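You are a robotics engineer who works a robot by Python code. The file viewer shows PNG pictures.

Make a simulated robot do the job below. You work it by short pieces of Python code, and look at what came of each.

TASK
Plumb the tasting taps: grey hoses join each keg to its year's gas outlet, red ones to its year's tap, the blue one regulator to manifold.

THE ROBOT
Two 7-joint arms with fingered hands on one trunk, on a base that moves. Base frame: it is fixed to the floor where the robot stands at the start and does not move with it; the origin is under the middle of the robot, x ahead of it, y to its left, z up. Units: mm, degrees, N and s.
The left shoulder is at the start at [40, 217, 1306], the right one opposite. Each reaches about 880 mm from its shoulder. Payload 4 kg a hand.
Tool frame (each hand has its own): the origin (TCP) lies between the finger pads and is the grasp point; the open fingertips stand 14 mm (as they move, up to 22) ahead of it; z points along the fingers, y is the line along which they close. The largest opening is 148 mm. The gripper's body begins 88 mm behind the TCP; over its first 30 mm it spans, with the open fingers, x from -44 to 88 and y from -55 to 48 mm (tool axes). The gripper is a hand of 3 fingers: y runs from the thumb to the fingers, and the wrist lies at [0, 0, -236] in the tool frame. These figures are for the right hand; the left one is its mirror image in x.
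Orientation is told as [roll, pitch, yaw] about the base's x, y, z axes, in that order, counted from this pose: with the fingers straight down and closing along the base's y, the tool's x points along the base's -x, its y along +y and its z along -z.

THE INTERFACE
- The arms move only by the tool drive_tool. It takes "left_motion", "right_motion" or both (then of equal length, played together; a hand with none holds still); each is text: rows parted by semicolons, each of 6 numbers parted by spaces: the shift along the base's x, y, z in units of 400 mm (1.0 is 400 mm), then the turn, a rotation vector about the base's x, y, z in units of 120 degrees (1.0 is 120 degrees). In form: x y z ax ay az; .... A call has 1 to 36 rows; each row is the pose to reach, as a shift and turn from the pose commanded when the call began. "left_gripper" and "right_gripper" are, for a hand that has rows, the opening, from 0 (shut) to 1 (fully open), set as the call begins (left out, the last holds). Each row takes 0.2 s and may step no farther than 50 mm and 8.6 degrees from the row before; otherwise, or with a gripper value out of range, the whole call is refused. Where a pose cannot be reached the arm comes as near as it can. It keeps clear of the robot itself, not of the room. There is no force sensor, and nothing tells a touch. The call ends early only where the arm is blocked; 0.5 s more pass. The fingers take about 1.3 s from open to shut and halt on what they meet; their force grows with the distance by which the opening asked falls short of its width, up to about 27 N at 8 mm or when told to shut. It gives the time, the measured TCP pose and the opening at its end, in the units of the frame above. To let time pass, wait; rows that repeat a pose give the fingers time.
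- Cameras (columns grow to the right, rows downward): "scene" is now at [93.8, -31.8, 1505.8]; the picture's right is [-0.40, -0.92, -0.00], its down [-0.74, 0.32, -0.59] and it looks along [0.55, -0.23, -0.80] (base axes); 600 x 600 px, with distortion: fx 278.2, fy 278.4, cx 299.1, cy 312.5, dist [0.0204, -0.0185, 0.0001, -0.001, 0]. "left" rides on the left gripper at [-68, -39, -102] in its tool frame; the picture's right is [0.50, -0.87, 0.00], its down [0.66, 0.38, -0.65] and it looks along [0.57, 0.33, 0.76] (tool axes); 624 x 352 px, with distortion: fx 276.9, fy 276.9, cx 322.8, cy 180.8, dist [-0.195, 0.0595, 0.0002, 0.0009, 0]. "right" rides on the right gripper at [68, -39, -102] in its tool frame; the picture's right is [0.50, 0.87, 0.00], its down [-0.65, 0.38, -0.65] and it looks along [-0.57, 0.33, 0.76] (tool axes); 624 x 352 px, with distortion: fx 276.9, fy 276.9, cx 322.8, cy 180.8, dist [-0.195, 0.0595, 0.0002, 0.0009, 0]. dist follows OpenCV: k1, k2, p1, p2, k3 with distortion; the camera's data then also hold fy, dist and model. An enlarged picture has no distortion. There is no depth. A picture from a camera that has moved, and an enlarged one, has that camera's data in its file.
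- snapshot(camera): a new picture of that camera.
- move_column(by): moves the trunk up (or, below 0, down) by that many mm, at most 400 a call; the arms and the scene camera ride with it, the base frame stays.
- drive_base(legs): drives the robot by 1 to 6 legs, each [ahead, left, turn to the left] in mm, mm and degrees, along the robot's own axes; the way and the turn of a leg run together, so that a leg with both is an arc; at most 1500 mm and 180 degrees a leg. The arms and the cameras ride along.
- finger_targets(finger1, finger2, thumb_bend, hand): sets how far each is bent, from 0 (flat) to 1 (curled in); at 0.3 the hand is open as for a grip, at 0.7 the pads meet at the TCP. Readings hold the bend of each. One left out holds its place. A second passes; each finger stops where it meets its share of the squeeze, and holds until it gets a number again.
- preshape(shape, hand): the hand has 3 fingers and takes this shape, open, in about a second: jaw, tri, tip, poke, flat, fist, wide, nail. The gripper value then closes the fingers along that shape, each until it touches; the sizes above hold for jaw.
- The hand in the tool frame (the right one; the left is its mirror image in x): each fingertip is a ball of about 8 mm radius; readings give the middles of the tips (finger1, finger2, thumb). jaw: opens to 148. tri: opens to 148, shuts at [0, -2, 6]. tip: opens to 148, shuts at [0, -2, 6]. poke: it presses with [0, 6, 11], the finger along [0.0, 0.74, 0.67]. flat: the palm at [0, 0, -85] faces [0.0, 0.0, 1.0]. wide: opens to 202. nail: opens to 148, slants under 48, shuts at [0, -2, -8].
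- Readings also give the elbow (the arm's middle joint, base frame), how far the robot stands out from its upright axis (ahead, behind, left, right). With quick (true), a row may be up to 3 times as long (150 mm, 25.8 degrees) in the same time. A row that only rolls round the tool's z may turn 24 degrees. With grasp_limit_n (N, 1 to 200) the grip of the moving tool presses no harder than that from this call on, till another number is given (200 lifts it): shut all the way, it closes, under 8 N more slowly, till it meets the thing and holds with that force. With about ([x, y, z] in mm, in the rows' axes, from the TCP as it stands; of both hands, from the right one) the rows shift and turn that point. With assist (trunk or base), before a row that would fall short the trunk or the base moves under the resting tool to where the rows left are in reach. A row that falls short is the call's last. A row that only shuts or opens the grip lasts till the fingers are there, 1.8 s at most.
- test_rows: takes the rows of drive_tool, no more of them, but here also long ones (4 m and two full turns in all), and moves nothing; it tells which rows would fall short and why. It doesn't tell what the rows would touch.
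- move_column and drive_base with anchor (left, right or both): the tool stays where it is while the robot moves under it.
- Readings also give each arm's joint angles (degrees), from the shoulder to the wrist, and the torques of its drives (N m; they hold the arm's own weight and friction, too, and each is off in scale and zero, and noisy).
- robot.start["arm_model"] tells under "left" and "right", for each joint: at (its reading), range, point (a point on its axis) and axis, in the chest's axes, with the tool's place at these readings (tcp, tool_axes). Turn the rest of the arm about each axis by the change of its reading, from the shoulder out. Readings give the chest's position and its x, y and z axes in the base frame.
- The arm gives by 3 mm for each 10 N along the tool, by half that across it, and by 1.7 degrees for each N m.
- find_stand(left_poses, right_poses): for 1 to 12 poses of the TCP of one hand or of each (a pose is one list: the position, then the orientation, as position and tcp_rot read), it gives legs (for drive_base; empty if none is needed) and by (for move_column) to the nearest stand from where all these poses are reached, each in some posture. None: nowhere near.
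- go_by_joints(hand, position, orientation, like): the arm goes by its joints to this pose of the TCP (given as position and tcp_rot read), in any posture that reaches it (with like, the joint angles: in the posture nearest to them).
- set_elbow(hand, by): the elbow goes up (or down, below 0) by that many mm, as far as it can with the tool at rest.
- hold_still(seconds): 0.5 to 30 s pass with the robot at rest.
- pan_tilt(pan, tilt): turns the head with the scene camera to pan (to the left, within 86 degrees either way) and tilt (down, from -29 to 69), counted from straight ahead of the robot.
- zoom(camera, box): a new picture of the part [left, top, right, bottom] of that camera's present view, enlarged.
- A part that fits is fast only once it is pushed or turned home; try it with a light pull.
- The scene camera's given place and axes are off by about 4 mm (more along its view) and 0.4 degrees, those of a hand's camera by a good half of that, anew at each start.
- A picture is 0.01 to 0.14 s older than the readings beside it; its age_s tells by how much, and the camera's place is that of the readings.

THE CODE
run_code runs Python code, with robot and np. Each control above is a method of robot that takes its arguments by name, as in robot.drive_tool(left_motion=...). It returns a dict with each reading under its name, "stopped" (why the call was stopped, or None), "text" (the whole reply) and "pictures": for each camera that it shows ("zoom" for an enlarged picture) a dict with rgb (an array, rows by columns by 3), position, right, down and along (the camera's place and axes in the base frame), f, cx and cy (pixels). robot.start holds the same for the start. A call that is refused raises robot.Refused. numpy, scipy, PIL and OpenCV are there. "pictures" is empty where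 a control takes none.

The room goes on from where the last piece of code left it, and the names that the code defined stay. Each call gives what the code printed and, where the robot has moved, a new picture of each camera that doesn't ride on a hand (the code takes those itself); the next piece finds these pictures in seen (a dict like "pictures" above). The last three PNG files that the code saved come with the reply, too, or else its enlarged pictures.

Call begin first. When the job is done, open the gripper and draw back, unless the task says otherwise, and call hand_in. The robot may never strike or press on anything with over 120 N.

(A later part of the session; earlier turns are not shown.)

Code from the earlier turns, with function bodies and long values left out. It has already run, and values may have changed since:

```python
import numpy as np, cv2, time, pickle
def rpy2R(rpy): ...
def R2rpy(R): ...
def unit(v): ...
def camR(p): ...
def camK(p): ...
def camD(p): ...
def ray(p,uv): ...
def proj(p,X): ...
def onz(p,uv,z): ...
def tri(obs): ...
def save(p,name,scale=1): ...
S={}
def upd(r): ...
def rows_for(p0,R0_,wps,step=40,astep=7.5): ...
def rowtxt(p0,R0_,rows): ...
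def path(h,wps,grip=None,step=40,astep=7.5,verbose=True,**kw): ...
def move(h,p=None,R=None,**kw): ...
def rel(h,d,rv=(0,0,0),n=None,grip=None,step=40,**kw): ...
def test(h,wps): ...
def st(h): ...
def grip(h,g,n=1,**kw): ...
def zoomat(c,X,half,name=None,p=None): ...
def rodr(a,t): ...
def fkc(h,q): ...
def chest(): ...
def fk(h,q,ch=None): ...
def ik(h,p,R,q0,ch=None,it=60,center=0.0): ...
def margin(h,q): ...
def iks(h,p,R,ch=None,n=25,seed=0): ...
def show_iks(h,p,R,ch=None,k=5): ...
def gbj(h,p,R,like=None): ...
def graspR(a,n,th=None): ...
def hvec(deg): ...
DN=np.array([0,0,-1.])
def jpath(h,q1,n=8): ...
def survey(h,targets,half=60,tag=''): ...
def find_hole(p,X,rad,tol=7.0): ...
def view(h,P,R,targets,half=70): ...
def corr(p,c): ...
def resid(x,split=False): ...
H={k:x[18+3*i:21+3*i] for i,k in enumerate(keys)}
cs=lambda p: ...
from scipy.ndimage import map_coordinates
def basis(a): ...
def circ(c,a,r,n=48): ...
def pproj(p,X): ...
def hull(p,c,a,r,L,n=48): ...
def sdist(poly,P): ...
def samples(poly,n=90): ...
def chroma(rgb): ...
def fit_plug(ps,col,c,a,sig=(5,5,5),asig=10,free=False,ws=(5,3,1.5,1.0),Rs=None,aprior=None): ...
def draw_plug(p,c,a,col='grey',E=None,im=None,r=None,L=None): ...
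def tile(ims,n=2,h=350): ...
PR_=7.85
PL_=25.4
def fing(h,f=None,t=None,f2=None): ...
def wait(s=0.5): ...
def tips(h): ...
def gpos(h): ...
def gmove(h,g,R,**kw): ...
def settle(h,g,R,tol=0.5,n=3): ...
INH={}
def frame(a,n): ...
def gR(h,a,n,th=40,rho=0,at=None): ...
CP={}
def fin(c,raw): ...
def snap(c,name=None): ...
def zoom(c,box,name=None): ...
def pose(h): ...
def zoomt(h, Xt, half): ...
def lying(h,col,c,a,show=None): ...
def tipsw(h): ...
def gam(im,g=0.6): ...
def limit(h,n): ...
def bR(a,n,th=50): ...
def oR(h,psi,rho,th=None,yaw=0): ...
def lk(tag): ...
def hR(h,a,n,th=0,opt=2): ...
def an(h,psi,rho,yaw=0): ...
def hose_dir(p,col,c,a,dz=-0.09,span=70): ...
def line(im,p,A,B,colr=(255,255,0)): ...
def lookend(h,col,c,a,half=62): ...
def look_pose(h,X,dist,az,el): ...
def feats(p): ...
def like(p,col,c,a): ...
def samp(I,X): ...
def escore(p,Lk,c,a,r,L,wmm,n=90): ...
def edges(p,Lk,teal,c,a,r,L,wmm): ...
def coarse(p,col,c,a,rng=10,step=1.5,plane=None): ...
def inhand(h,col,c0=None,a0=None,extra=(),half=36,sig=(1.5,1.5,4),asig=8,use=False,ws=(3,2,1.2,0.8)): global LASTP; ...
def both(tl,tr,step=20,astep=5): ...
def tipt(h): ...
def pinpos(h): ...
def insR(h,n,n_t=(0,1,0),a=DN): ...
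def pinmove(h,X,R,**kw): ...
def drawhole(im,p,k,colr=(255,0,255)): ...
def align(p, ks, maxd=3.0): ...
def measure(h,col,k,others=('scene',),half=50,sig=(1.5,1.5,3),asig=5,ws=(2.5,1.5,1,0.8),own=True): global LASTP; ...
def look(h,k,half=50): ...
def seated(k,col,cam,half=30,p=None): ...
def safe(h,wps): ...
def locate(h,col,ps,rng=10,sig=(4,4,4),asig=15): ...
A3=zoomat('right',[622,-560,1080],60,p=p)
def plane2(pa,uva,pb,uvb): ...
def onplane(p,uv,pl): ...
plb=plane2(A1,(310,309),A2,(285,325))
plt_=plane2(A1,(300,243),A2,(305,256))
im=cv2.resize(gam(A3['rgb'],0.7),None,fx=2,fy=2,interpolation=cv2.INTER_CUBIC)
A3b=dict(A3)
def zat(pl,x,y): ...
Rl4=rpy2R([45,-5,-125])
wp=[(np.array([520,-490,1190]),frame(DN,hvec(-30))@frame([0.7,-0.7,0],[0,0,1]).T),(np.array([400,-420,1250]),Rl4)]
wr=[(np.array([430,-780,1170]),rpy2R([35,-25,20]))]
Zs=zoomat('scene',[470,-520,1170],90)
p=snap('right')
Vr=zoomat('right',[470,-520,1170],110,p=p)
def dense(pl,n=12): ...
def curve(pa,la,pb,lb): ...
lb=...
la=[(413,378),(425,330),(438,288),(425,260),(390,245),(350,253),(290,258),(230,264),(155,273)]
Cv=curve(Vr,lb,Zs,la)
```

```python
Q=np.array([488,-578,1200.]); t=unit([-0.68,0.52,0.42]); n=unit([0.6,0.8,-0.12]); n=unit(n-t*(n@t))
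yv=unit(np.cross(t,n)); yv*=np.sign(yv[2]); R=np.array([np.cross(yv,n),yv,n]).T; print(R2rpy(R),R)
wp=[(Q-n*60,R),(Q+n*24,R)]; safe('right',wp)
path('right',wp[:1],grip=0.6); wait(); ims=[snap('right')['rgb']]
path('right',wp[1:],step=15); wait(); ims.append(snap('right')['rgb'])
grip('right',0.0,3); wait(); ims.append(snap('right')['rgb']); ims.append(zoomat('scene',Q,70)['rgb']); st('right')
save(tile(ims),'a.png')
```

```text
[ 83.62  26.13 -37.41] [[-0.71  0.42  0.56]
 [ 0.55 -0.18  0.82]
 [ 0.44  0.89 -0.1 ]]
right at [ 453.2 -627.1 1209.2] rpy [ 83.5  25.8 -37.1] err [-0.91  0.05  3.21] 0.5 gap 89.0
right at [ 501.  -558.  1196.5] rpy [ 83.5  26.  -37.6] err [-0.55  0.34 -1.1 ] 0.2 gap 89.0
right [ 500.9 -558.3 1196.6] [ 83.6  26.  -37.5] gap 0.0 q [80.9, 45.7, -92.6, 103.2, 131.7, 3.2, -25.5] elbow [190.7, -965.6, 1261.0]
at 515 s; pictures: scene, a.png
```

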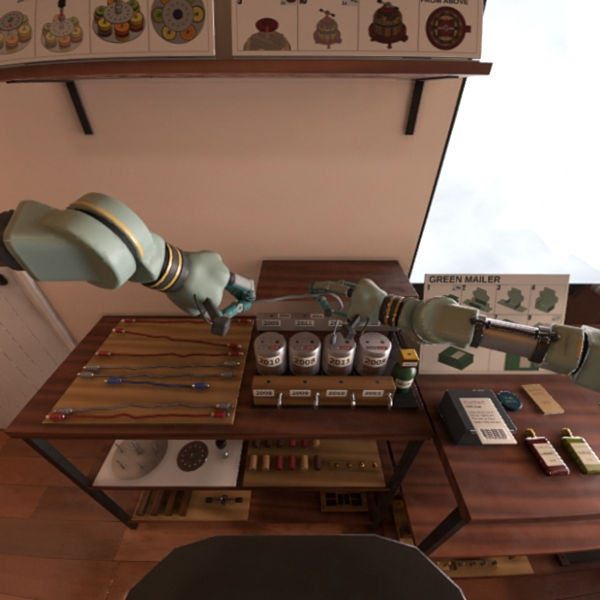

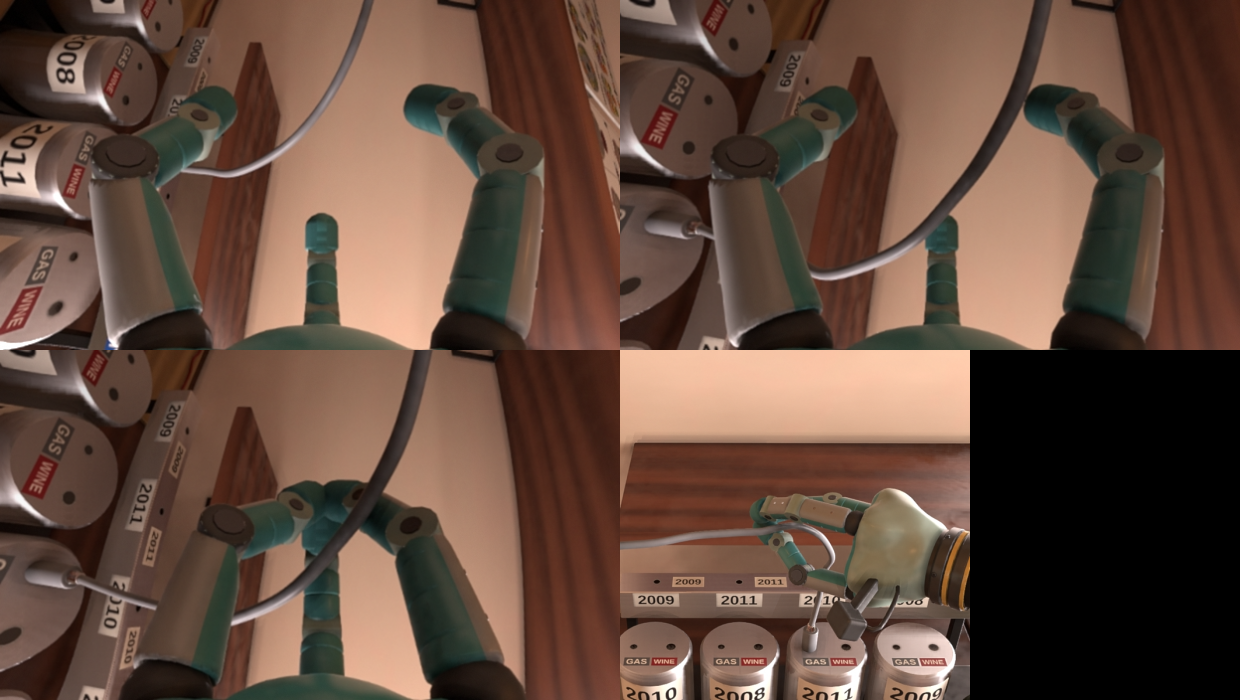

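```python
Rc=bR(DN,hvec(53),8)
both((np.array([395,-475,1130.]),Rl4),(np.array([495,-562,1210.]),Rc),step=12); wait()
ims=[zoomat('scene',[450,-520,1140],80)['rgb']]
grip('left',0.35,2); wait(1); ims.append(zoomat('scene',[450,-520,1140],80)['rgb'])
zl=pose('left')[1][:,2]; rel('left',-zl*70,step=15); wait(1.5)
Zs=zoomat('scene',[450,-520,1110],70); Vl=snap('left'); ims+=[Zs['rgb'],Vl['rgb']]; st('left')
save(tile(ims,2,500),'a.png')
```

```text
left at [ 392.9 -475.9 1127.2] err [-2.1 -0.9 -2.8] 0.4 q [ 103.   37. -109.  128.   63.  -60.   95.] elbow [ 234. -100. 1371.]
right at [ 493.3 -561.  1210.2] err [-1.7  1.   0.2] 0.1 q [  96.   45. -111.  108.  126.   14.  -43.] elbow [ 191. -965. 1330.]
left [ 356.  -440.  1177.7] [  44.6   -5.1 -125.1] gap 50.3 q [111.9, 43.6, -108.7, 137.2, 71.9, -62.2, 94.3] elbow [195.8, -64.2, 1404.6]
at 526 s; pictures: scene, a.png
```

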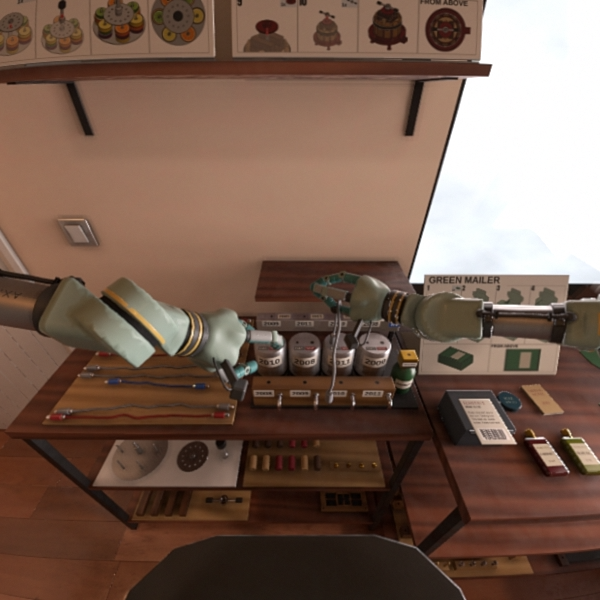

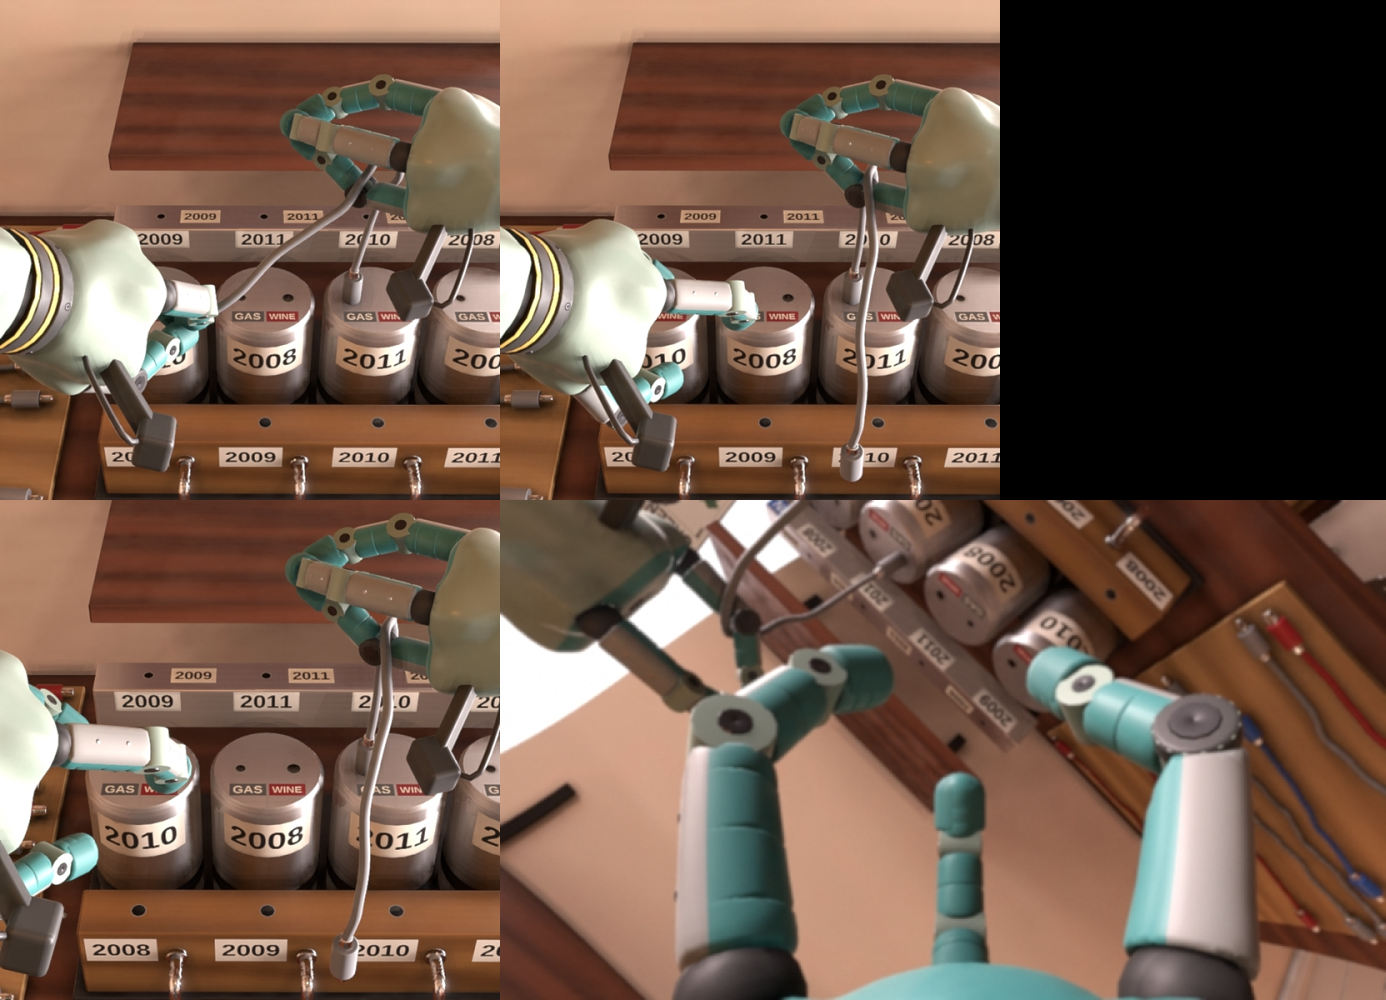

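```python
rel('right',[-5,0,25],n=4); wait(1)
n=hvec(-40); R=bR(DN,n,59); cg=np.array([420,-585,1025.])
wp=[(cg-n*90+[0,0,60],R)]; safe('left',wp); path('left',wp,step=20); wait(1.5); st('left')
Zs=zoomat('scene',cg,40); p=snap('left'); Vl=zoomat('left',cg,70,p=p)
save(tile([Zs['rgb'],Vl['rgb']],2,600),'a.png')
```

```text
left at [ 349.6 -530.1 1085.9] rpy [  31.2    0.  -130. ] err [-1.46 -2.95  0.9 ] 0.2 gap 50.3
left [ 350.8 -531.  1086.3] [  31.2    0.  -130. ] gap 50.3 q [105.2, 20.6, -112.7, 124.0, 77.3, -66.2, 95.0] elbow [270.7, -194.2, 1388.3]
at 534 s; pictures: scene, a.png
```

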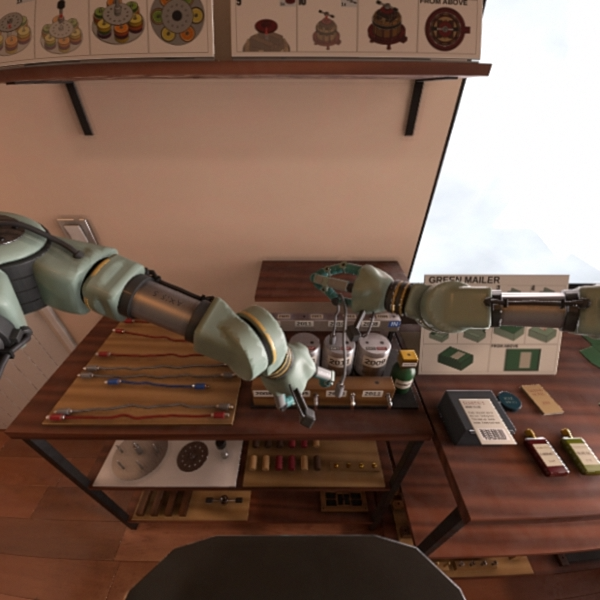

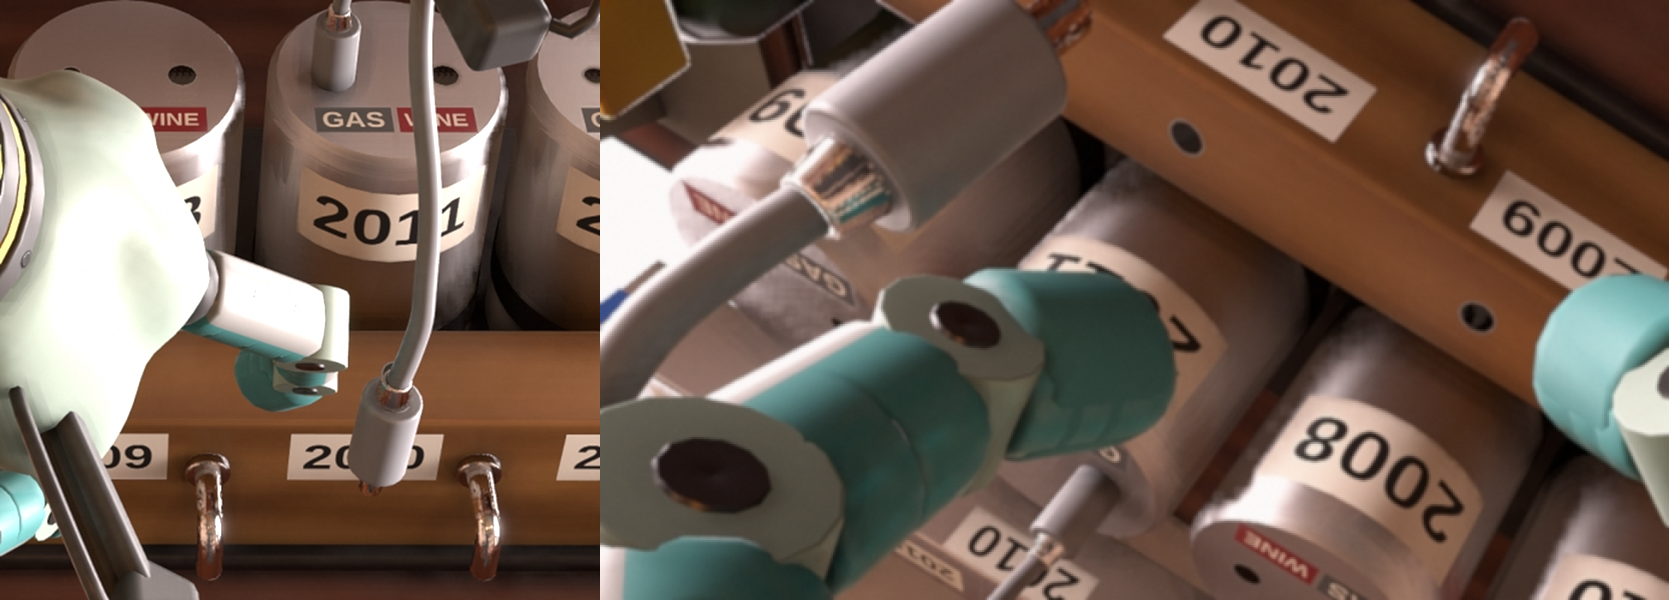

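```python
c,e=tri([(Zs,(385,438)),(Vl,(340/1.714,105/1.714))]); print(c,e)
f=fit_plug([Vl,Zs],'grey',c,DN,ws=(4,2.5,1.5,1)); c,a=f['c'],f['a']; print(c,a,f['info'])
ims=[draw_plug(p_,c,a,'grey',E) for p_,E in zip([Vl,Zs],f['E'])]
save(tile(ims),'a.png')
```

```text
[ 334.83 -595.36 1072.98] [0.87 0.87]
[ 334.44 -594.88 1073.46] [ 0.04  0.13 -0.99] [(39, 0.32), (63, 0.35)]
at 534 s; pictures: a.png
```

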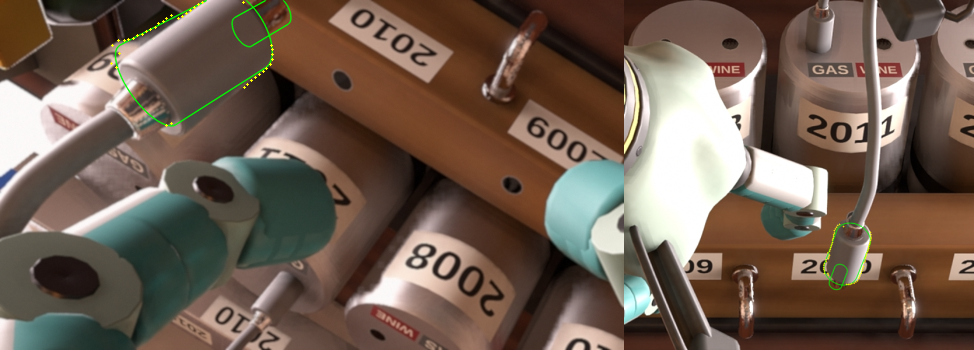

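```python
def track(h,col,c,a,rng=8,half=55,scene=False):
    P,R_=pose(h); V=zoomt(h,R_.T@(c-P),half); P,R_=V['tcp']
    c=coarse(V,col,c,a,rng); ps=[V]
    if scene: ps.append(zoomat('scene',c,22))
    f=fit_plug([V],col,c,a,ws=(2.5,1.5,1))
    f=fit_plug(ps,col,f['c'],f['a'],ws=(1.5,1))
    print('plug',f['c'],f['a'],f['info'],'tool',R_.T@(f['c']-P),R_.T@f['a'])
    return f['c'],f['a'],[draw_plug(p_,f['c'],f['a'],col,E) for p_,E in zip(ps,f['E'])],f['info'][0]
G=np.array([0,-3.,7.]); n=hvec(-20); R=bR(DN,n,57)
wp=[(np.array([290,-505,1090.]),pose('left')[1]),(c-n*60+[0,0,5]-R@G,R),(c-n*22-R@G,R)]; safe('left',wp)
path('left',wp,step=15); wait(1.5)
c,a,ims,_=track('left','grey',c,a,scene=True)
save(tile(ims+[snap('left')['rgb']]),'a.png')
```

```text
left at [ 313.7 -586.4 1082.3] rpy [  32.7    0.1 -109.9] err [1.16 0.51 1.33] 0.3 gap 50.3
plug [ 332.55 -595.73 1075.98] [ 0.01  0.09 -1.  ] [(63, 0.04), (6, 0.69)] tool [-2.03 14.16 16.69] [ 0.09 -0.56  0.83]
at 539 s; pictures: scene, a.png
```

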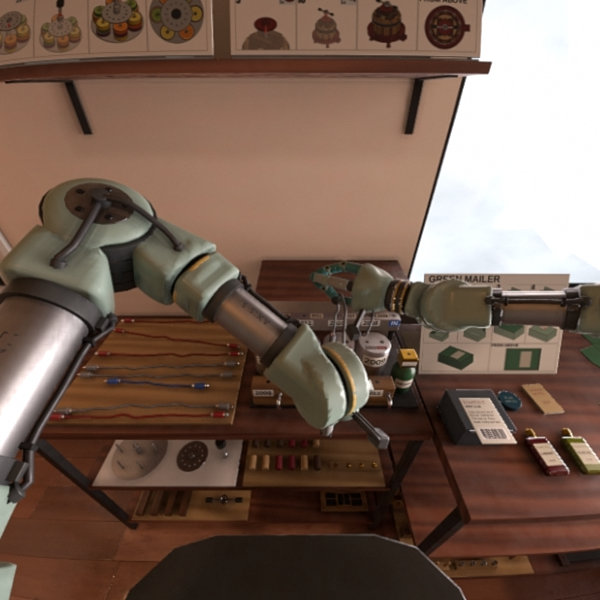

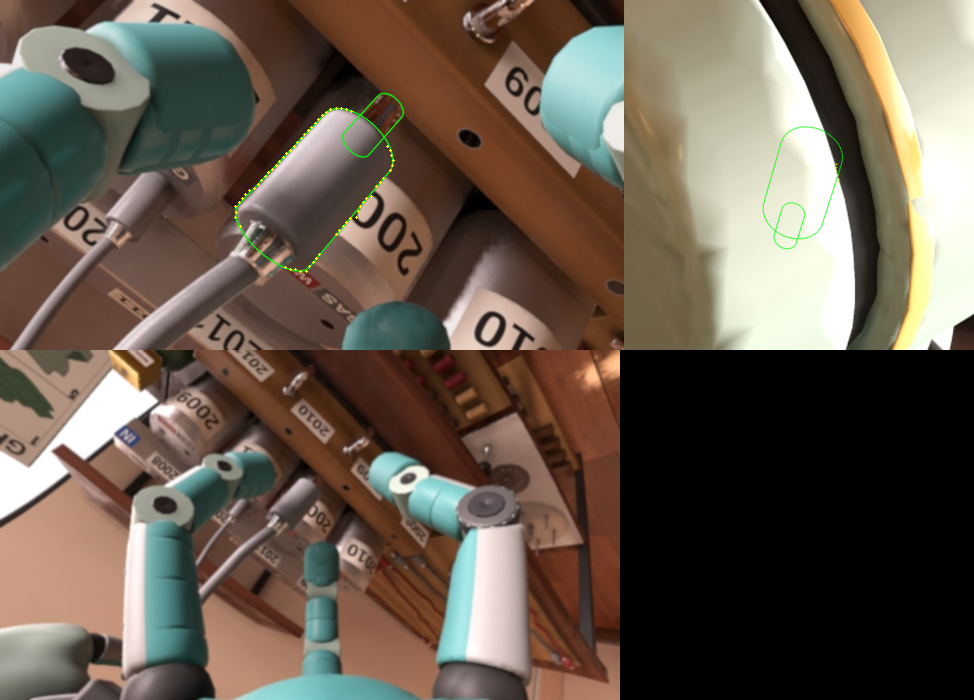

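```python
G=np.array([0,-2.5,7.5]); R=bR(a,n,57)
gmove('left',c,R,step=5,astep=3); wait(1.5)
c,a,ims,_=track('left','grey',c,a)
e=c-gpos('left'); print(e)
if np.linalg.norm(e)>2:
    rel('left',e,n=2); wait(1.5); c,a,ims,_=track('left','grey',c,a)
grip('left',0.17,2); wait(0.5); grip('left',0,3); wait(1); print(tips('left').ravel(),S['left_finger_gap'])
ims+=inhand('left','grey',[0,1.5,9.5],[0,-0.35,0.93]); ims+=inhand('left','grey')
save(tile(ims),'a.png')
```

```text
left at [ 330.7 -596.8 1082.1] rpy [  31.8    5.1 -110.3] err [ 0.1  -1.02 -1.54] 0.4 gap 50.3
plug [ 334.52 -596.62 1074.72] [ 0.   0.1 -1. ] [(47, 0.06)] tool [ 0.66 -1.64  7.86] [ 0.   -0.55  0.83]
[1.09 0.28 0.2 ]
[-13.2   7.6   5.2  11.4   5.1   4.8   0.2  -9.8   4.3] 13.2
left in hand c [-0.66  1.58  9.72] a [-0.02 -0.4   0.92] [(22, 0.07)] tips [-13.2   7.6   5.2  11.4   5.1   4.8   0.2  -9.8   4.3]
left in hand c [-1.82  1.79  9.89] a [-0.12 -0.38  0.92] [(19, 0.1)] tips [-13.2   7.6   5.2  11.4   5.1   4.8   0.2  -9.8   4.3]
at 547 s; pictures: scene, a.png
```

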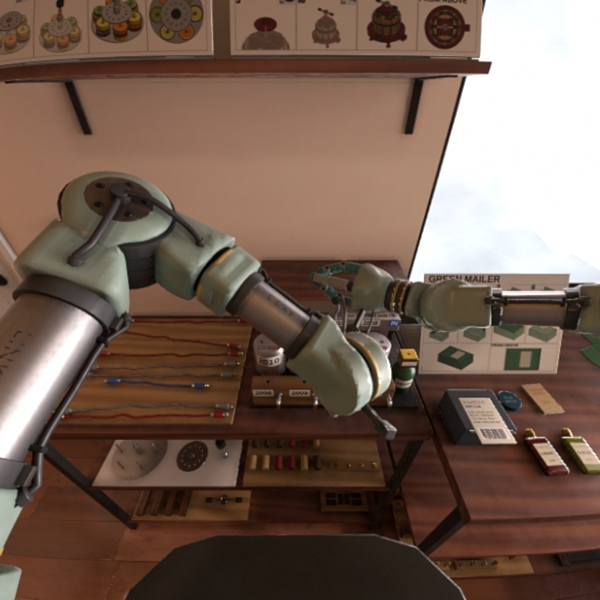

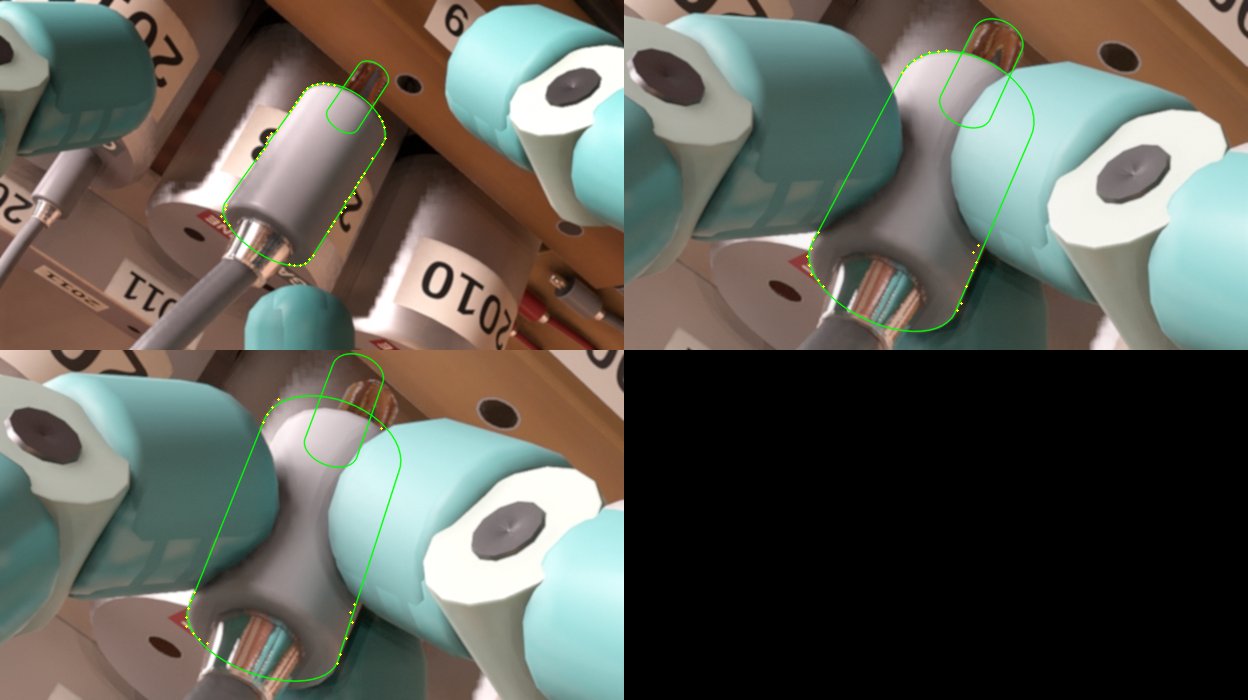

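```python
INH['left']=(np.array([-0.66,1.58,9.72]),unit([-0.02,-0.4,0.92]))
grip('right',0.9,2); zr=pose('right')[1][:,2]
rel('right',-zr*110+[0,0,-10],step=15); wait(); ims=[snap('scene')['rgb']]
X=H['M2011']+[-10,0,25]; P,R_=look_pose('right',X,400,78,20); print(P)
wr=[(np.array([450,-740,1200.]),rpy2R([35,-15,15])),(P,R_)]; safe('right',wr); path('right',wr); st('right')
R=insR('left',hvec(-10)); print(R2rpy(R))
wp=[(np.array([400,-520,1080.])-R@tipt('left'),R),(H['M2011']+[-70,15,45]-R@tipt('left'),R)]; safe('left',wp)
path('left',wp,step=15); wait(1); st('left'); snap('left')
p=snap('right'); Vr=zoomat('right',pinpos('left')+[0,0,22],26,p=p); Pl,Rl_=pose('left')
ims+=[p['rgb'],draw_plug(Vr,Pl+Rl_@INH['left'][0],Rl_@INH['left'][1])]
save(tile(ims),'a.png')
```

```text
[ 553.7  -788.79 1144.92]
right at [ 555.1 -785.2 1145.8] rpy [ 15.9 -25.1  44.3] err [1.4  3.59 0.88] 0.3 gap 132.7
right [ 555.1 -785.2 1145.8] [ 15.9 -25.1  44.3] gap 132.7 q [93.4, 30.3, -82.8, 35.5, 146.7, -107.6, -97.9] elbow [244.4, -886.6, 1323.7]
[ 23.5    1.14 -99.5 ]
left at [ 541.9 -522.  1111.7] rpy [ 23.6   1.  -99.4] err [-0.23 -1.76  0.58] 0.2 gap 12.4
left [ 541.6 -521.7 1110.9] [ 23.6   1.  -99.4] gap 12.4 q [102.6, 6.7, -107.0, 70.9, 108.5, -79.0, 80.6] elbow [284.7, -279.7, 1367.4]
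at 566 s; pictures: scene, a.png
```

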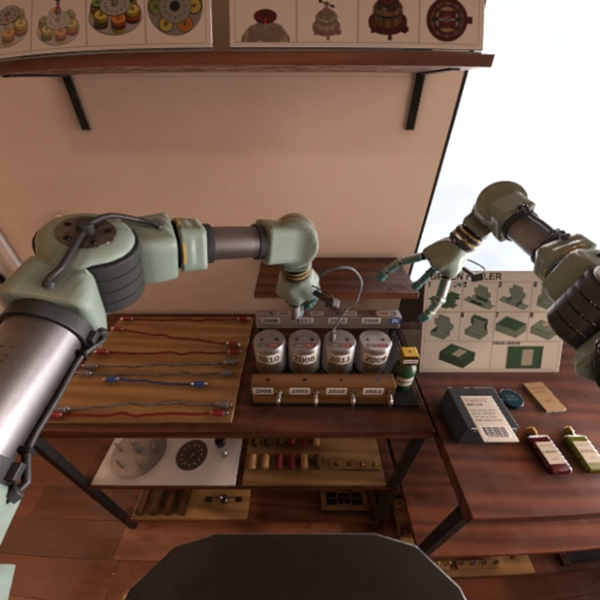

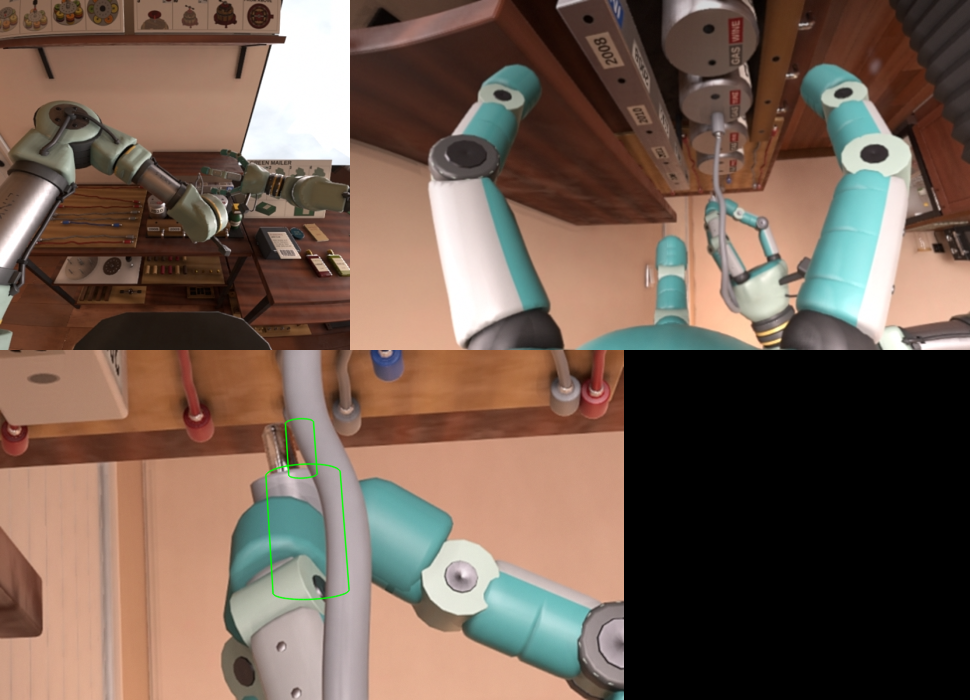

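```python
pinmove('left',H['M2011']+[-40,0,30],R,step=15); wait(1)
Vl=zoomt('left',INH['left'][0]+[0,0,4],42); Pl,Rl_=Vl['tcp']; c=Pl+Rl_@INH['left'][0]; a=Rl_@INH['left'][1]
Vr=zoomat('right',c+[0,0,-5],22); Zs=zoomat('scene',c,16)
save(tile([draw_plug(p_,c,a) for p_ in (Vl,Vr,Zs)],1,500),'a.png')
```

```text
left at [ 574.4 -533.5 1095.9] rpy [ 23.6   1.  -99.4] err [ 2.27  1.74 -0.22] 0.2 gap 13.0
at 570 s; pictures: scene, a.png
```

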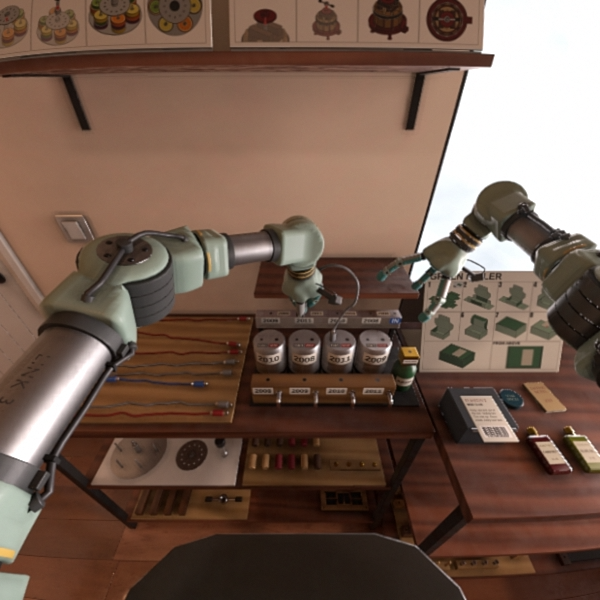

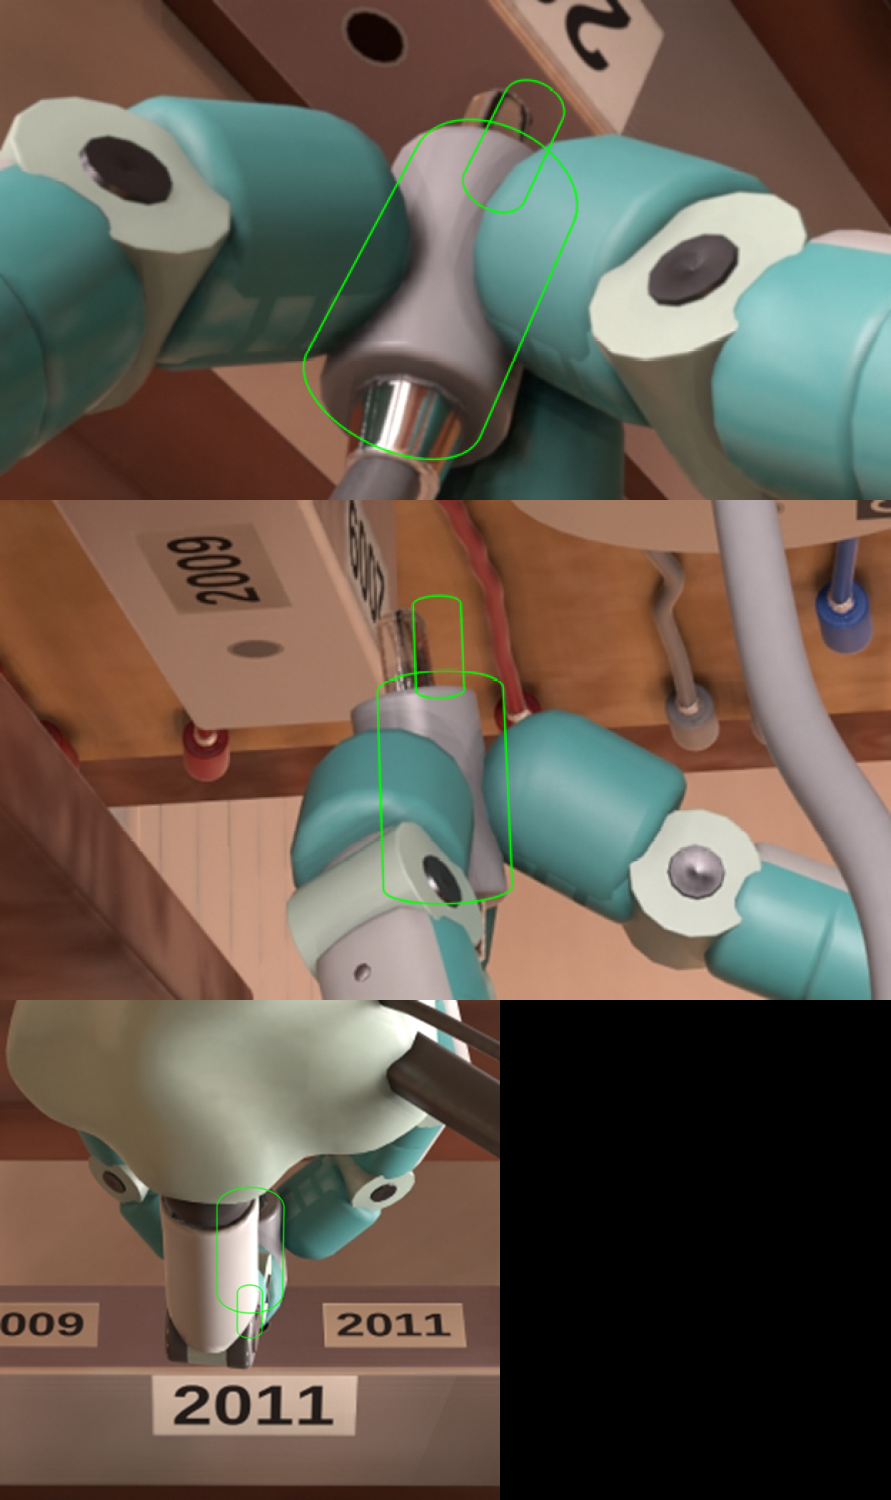

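```python
lib6 = r'''
def grads(p):
    if 'GX' not in p:
        F,teal=feats(p); p['GX']=cv2.Sobel(F,cv2.CV_32F,1,0,ksize=3)/8; p['GY']=cv2.Sobel(F,cv2.CV_32F,0,1,ksize=3)/8
        T=np.dstack([(p['GX']**2).sum(2),(p['GX']*p['GY']).sum(2),(p['GY']**2).sum(2)]).astype(np.float32)
        p['T']=T; p['tl']=cv2.dilate(teal,np.ones((5,5))); p['OM']={}
    return p
def omap(p,sg):
    grads(p); sg=round(sg,1)
    if sg not in p['OM']:
        T=p['T']; m=T[...,0]+T[...,2]+1e-9; e=(1-np.exp(-np.sqrt(m)/0.22))*(1-p['tl'])
        O=np.dstack([e*(T[...,0]-T[...,2])/m,e*2*T[...,1]/m]).astype(np.float32)
        O=cv2.GaussianBlur(O,(0,0),sg)*np.sqrt(1+(sg/1.5)**2)
        p['OM'][sg]=np.dstack([O,cv2.GaussianBlur(p['tl'],(0,0),max(1,sg))]).astype(np.float32)
    return p['OM'][sg]
def outline(p,c,a,col):
    # silhouette points (3D), tangents and weights of body, pin and collar
    o=np.array(p['position']); v=c-o; vp=v-a*(v@a); dist=np.linalg.norm(vp); u=vp/dist; w=np.cross(a,u)
    pts=[];tan=[];part=[]
    rp=4.15 if col=='red' else 2.95
    def sides(s0,s1,r0,r1,n,k):
        s=np.linspace(s0,s1,n);r=np.linspace(r0,r1,n)
        for sg in (1,-1):
            pts.append(c+np.outer(s,a)+np.outer(r,sg*w*np.sqrt(1-(r0/dist)**2)-u*r0/dist)); tan.append(np.tile(a,(n,1))); part.append(np.full(n,k))
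    def arc(s,r,n,k,sg):
        t=np.linspace(-1.35,1.35,n); f=sg*np.sign((c+s*a-o)@a)*-1
        pts.append(c+s*a+r*(np.outer(np.sin(t),w)+f*np.outer(np.cos(t),u))); tan.append(np.outer(np.cos(t),w)-f*np.outer(np.sin(t),u)); part.append(np.full(n,k))
    sides(-11.8,11.8,PR_,PR_,20,0); arc(PL_/2-0.1,PR_-0.15,18,0,1); arc(-PL_/2+0.1,PR_-0.15,18,0,-1)
    sides(13,22.5,rp,rp,10,1); arc(23.7,rp-0.7,7,1,1); sides(-13.2,-20,4.7,3.9,7,2)
    X=np.vstack(pts);Tn=np.vstack(tan);part=np.concatenate(part)
    q=pproj(p,X);t=pproj(p,X+Tn*0.5)-q;t/=np.linalg.norm(t,axis=1)[:,None]+1e-9
    # hidden by the body?
    D=o-X;Xr=X-c;xa=Xr@a;da=D@a;Xp=Xr-np.outer(xa,a);Dp=D-np.outer(da,a)
    with np.errstate(all='ignore'):
        t0=np.maximum(0,np.minimum((PL_/2-xa)/da,(-PL_/2-xa)/da));t1=np.maximum((PL_/2-xa)/da,(-PL_/2-xa)/da)
    tc=np.clip(-(Xp*Dp).sum(1)/(Dp*Dp).sum(1),t0,np.maximum(t0,t1))
    hid=(part>0)&(t1>t0)&(np.linalg.norm(Xp+Dp*tc[:,None],axis=1)<PR_+0.3)
    return q[~hid],t[~hid],part[~hid]
def vscore(p,c,a,col,smm):
    s=p['f']/((c-p['position'])@p['along'])
    if 's0' not in p: p['s0']=s
    O=omap(p,max(0.7,smm*p['s0'])); q,t,part=outline(p,c,a,col); Hh,W=O.shape[:2]
    ok=(q[:,0]>1)&(q[:,1]>1)&(q[:,0]<W-2)&(q[:,1]<Hh-2)
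    V=np.stack([map_coordinates(O[...,i],[q[:,1],q[:,0]],order=1) for i in range(3)],1)
    nx,ny=t[:,1],-t[:,0]; e=V[:,0]*(nx*nx-ny*ny)+V[:,1]*2*nx*ny
    return ((np.clip(e,-0.3,0.9)-0.22*(1-V[:,2]))*ok).sum()
def search(ps,col,c0,a0,sig=(2,2,3),asig=7,Rs=None,through=None,seed=0,n=70,sched=(0.9,0.9,0.7,0.5,0.5,0.35,0.35,0.25,0.2,0.15,0.12,0.12)):
    rng=np.random.default_rng(seed);c0=np.array(c0,float);a0=unit(a0);u,v=basis(a0);Rs=np.eye(3) if Rs is None else Rs
    sd=np.r_[sig,asig,asig].astype(float)
    def un(z):
        x=z*sd;return c0+Rs@x[:3],unit(a0+np.radians(x[3])*u+np.radians(x[4])*v)
    def f(z,smm):
        c,a=un(z);sc=sum(vscore(p,c,a,col,smm) for p in ps)-0.8*(z@z)
        if through is not None: sc-=0.8*(np.linalg.norm(np.cross(through[0]-c,a))/through[1])**2
        return sc
    m=np.zeros(5);C=np.eye(5)
    for i,smm in enumerate(sched):
        Z=rng.multivariate_normal(m,C,n*(3 if i==0 else 1));Z[0]=m;F=np.array([f(z,smm) for z in Z]);k=np.argsort(-F)[:14]
        w=np.log(15)-np.log(np.arange(1,15));w/=w.sum();m2=w@Z[k];d=Z[k]-(m+m2)/2;C=0.3*C+0.7*(d.T*w)@d;m=m2
    from scipy.optimize import minimize
    r=minimize(lambda z:-f(z,sched[-1]),m,method='Nelder-Mead',options=dict(maxfev=200,initial_simplex=m+np.vstack([np.zeros(5),0.08*np.eye(5)])))
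    c,a=un(r.x);return c,a,[round(vscore(p,c,a,col,sched[-1]),1) for p in ps]
def draw2(p,c,a,col,g=0.75):
    im=gam(p['rgb'],g);q,t,part=outline(p,c,a,col)
    for x in q: cv2.circle(im,(int(round(x[0]*16)),int(round(x[1]*16))),14,(0,255,0),-1,cv2.LINE_AA,4)
    return im
def tipcenter(h):
    t=tips(h)[:,:2];A=2*(t[1:]-t[0]);b=(t[1:]**2).sum(1)-(t[0]**2).sum()
    return np.r_[np.linalg.solve(A,b),tips(h)[:,2].mean()]
'''
open('lib6.py','w').write(lib6); exec(lib6)
print(align(Vl,H.keys()),align(Vr,H.keys())); Pl,Rl_=Vl['tcp']
for ps in ([Vl,Vr],[Vl]):
  for seed in (0,1):
    t0=time.time(); c2,a2,sc=search(ps,'grey',c,a,Rs=Rl_,through=(Pl+Rl_@tipcenter('left'),1.5),seed=seed)
    print(Rl_.T@(c2-Pl),Rl_.T@a2,sc,'pin',c2+24.2*a2,tipcenter('left'),time.time()-t0)
    if len(ps)==2: c3,a3=c2,a2
save(tile([draw2(p_,c3,a3,'grey') for p_ in (Vl,Vr)],1,500),'a.png')
```

```text
(array([ 1.15, -0.72,  0.81]), 1) (array([ 0.25, -0.55, -1.44]), 1)
[ 0.51  2.43 10.89] [-0.11 -0.3   0.95] [np.float64(23.5), np.float64(25.0)] pin [ 582.56 -536.44 1063.92] [-0.2   4.42  4.87] 2.7370636463165283
[ 0.51  2.43 10.89] [-0.11 -0.3   0.95] [np.float64(23.5), np.float64(25.0)] pin [ 582.56 -536.44 1063.92] [-0.2   4.42  4.87] 2.6178836822509766
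[0.06 2.03 9.97] [-0.11 -0.31  0.94] [np.float64(27.4)] pin [ 581.3  -536.76 1064.56] [-0.2   4.42  4.87] 1.6251018047332764
[-0.21  1.84  9.61] [-0.1  -0.31  0.95] [np.float64(27.3)] pin [ 581.13 -536.87 1064.8 ] [-0.2   4.42  4.87] 1.7338156700134277
at 570 s; pictures: a.png
```

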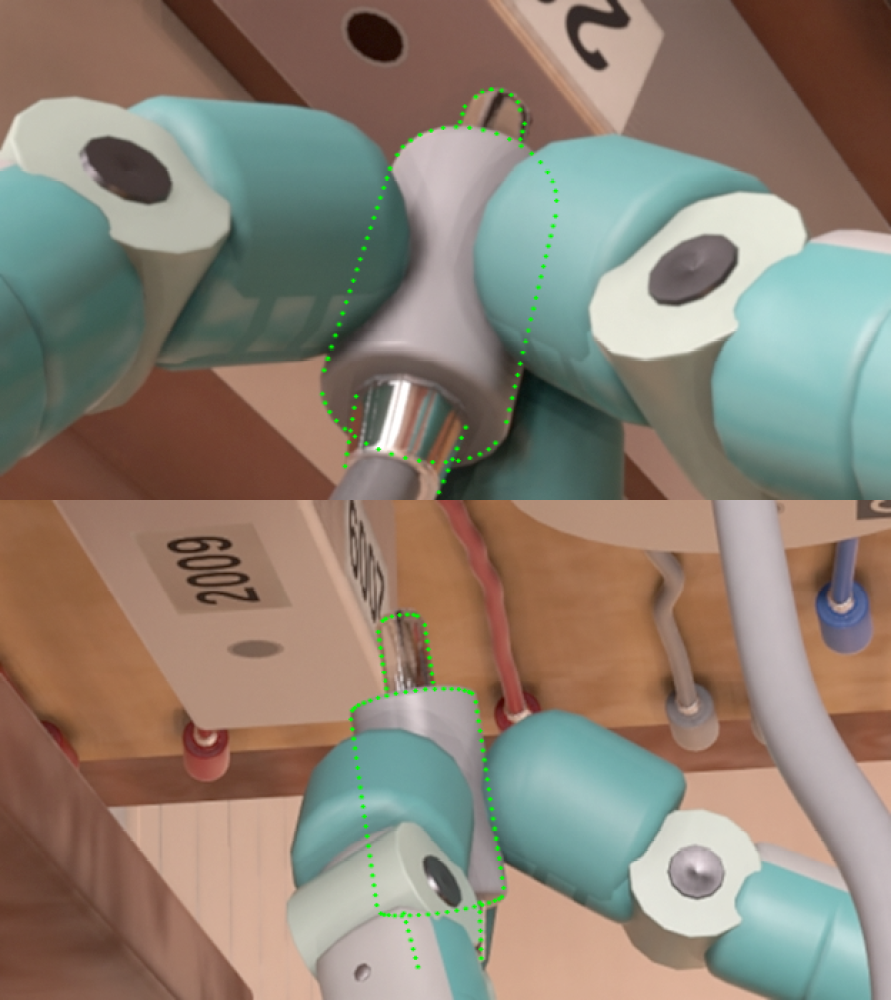

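```python
INH['left']=(Rl_.T@(c3-Pl),Rl_.T@a3)
EX=unit([np.cos(np.radians(-1.25)),np.sin(np.radians(-1.25)),0]); SH0=H['M2008']+EX*8
def fingerpts(h):
    out=[];tp=tips(h)
    for t,ang in zip(tp,[30 if h=='right' else 150,150 if h=='right' else 30,270]):
        e=np.array([np.cos(np.radians(ang)),np.sin(np.radians(ang)),0]); r=t@e
        ch=[t,e*(28+(r-14)*0.75)+[0,0,-12],e*(46.5+(r-14)*0.4)+[0,0,-38.5],e*38+[0,0,-88]]
        for a_,b_ in zip(ch[:-1],ch[1:]): out+=list(np.linspace(a_,b_,7))
    return np.array(out)
def shelfclear(h,P,R_):
    X=fingerpts(h)@R_.T+P; dx=-(X-SH0)@EX; dz=np.maximum(np.maximum(1079.5-X[:,2],X[:,2]-1096.5),0)
    d=np.where(dx>0,np.hypot(dx,dz),np.where(dz>0,dz,dx)); return d.min()-9.5
def leanR(h,lean,yaw=-1.25):
    a=np.cos(np.radians(lean))*DN+np.sin(np.radians(lean))*EX
    return insR(h,hvec(yaw),a=a)
for lean in (0,6,10,14,18):
    R=leanR('left',lean); print(lean,[round(shelfclear('left',H['M2011']+[0,0,z]-R@tipt('left'),R),1) for z in (8,3,0,-4,-8,-11.5)])
```

```text
0 [np.float64(-7.4), np.float64(-7.7), np.float64(-7.7), np.float64(-8.0), np.float64(-8.2), np.float64(-8.4)]
6 [np.float64(-2.3), np.float64(-2.2), np.float64(-2.1), np.float64(-1.9), np.float64(-1.6), np.float64(-1.5)]
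10 [np.float64(0.3), np.float64(0.8), np.float64(1.1), np.float64(1.6), np.float64(2.0), np.float64(2.4)]
14 [np.float64(2.8), np.float64(3.7), np.float64(4.2), np.float64(4.8), np.float64(5.6), np.float64(6.3)]
18 [np.float64(5.3), np.float64(6.5), np.float64(7.2), np.float64(8.1), np.float64(9.2), np.float64(10.1)]
at 570 s; pictures: none, as the robot has not moved
```

```python
def zoomh(cam,X,half):
    if cam=='scene': return zoomat('scene',X,half)
    P,R_=pose(cam); return zoomt(cam,R_.T@(np.array(X)-P),half)
def measure(h,col,k,others=(),half=46,sig=(1.5,1.5,2.5),asig=5,oh=24,quiet=False):
    ct,at=INH[h]
    V=zoomt(h,ct+9*at,half); al=align(V,H.keys(),4); P,R_=V['tcp']; CP[h]=(P,R_,list(S[h+'_position']))
    c=P+R_@ct; a=R_@at; ps=[V]; als=[al[1]]
    for o in others:
        Z=zoomh(o,c+a*10,18 if o=='scene' else oh); als.append(align(Z,H.keys(),4)[1]); ps.append(Z)
    c,a,sc=search(ps,col,c,a,sig=sig,asig=asig,Rs=R_,through=(P+R_@tipcenter(h),2.0))
    if sum(sc)>6: INH[h]=(R_.T@(c-P),R_.T@a)
    else: print('WEAK FIT')
    e=pinpos(h)-H[k]; a=R_@INH[h][1]
    print(k,'pin-hole',e,'lean',np.degrees(a[:2]),'in hand',INH[h][0],INH[h][1],'score',[float(s) for s in sc],'holes',als,'gap',S[h+'_finger_gap'],'tq',S[h+'_joint torques'][:4])
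    global LASTP; LASTP=ps
    return e,[drawhole(draw2(p,P+R_@INH[h][0],a,col),p,k) for p in ps]
k='M2011'; R=leanR('left',11); ax=R@INH['left'][1]
wp=[(H[k]-ax*14-EX*12-R@tipt('left'),R),(H[k]-ax*8-EX*2-R@tipt('left'),R)]; safe('left',wp)
path('left',wp,step=8,astep=3); wait()
e,ims=measure('left','grey',k,['right']); print(shelfclear('left',*pose('left')))
ims.append(zoomh('right',H[k]+[0,0,40],40)['rgb'])
save(tile(ims),'a.png')
```

```text
left at [ 603.  -539.1 1074.9] rpy [ 28.    6.  -88.3] err [ 1.11 -1.1   1.33] 0.5 gap 12.9
M2011 pin-hole [-2.16 -1.28  9.44] lean [ 9.14 -0.2 ] in hand [ 0.39  2.36 10.55] [-0.11 -0.32  0.94] score [23.9, 14.6] holes [1, 1] gap 12.9 tq [19.42, 1.1, 4.23, 0.07]
1.8905585078498213
at 576 s; pictures: scene, a.png
```

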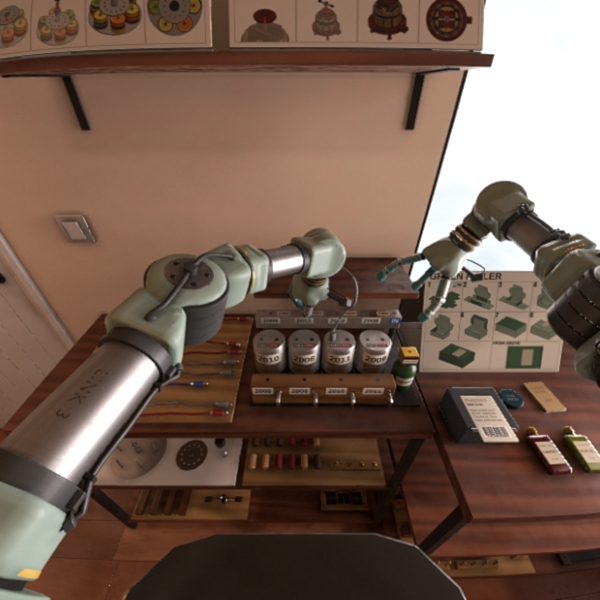

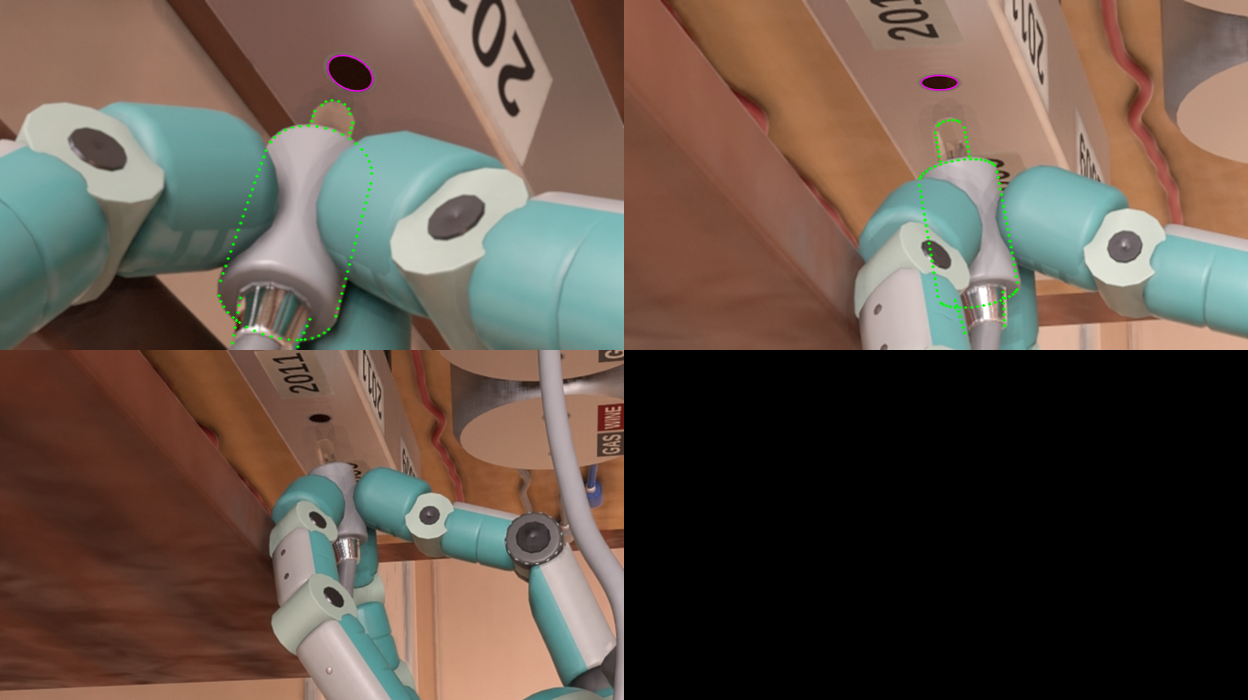

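```python
ims=[]
rel('left',[-e[0]-0.3,-e[1],3.5-e[2]],n=3); wait()
e,im=measure('left','grey',k,['right']); 
if np.linalg.norm(e[:2]+[0.3,0])>0.9:
    rel('left',[-e[0]-0.3,-e[1],2.0-e[2]],n=2); wait(); e,im=measure('left','grey',k,['right'])
ims+=im
if np.linalg.norm(e[:2])<1.5:
    rel('left',[0.8-e[0]*0.5,-e[1]*0.5,-5-e[2]],n=3); wait(); e,im=measure('left','grey',k,['right']); ims+=im
save(tile(ims),'a.png')
```

```text
M2011 pin-hole [-0.66  2.59  2.02] lean [9.84 1.26] in hand [ 1.17  3.31 13.12] [-0.09 -0.31  0.95] score [17.6, 15.0] holes [0, 1] gap 12.9 tq [19.23, 1.07, 4.41, -0.7]
M2011 pin-hole [-0.9  -0.02  4.25] lean [14.25  2.36] in hand [-0.34  2.58  9.55] [-0.07 -0.24  0.97] score [11.9, 13.4] holes [0, 0] gap 12.9 tq [19.78, -1.02, 4.43, -1.54]
M2011 pin-hole [ 0.44  1.98 -1.59] lean [14.45  4.78] in hand [-0.51  2.71  9.81] [-0.03 -0.23  0.97] score [16.6, 8.5] holes [0, 0] gap 13.0 tq [18.09, 0.41, 4.02, -1.21]
at 580 s; pictures: scene, a.png
```

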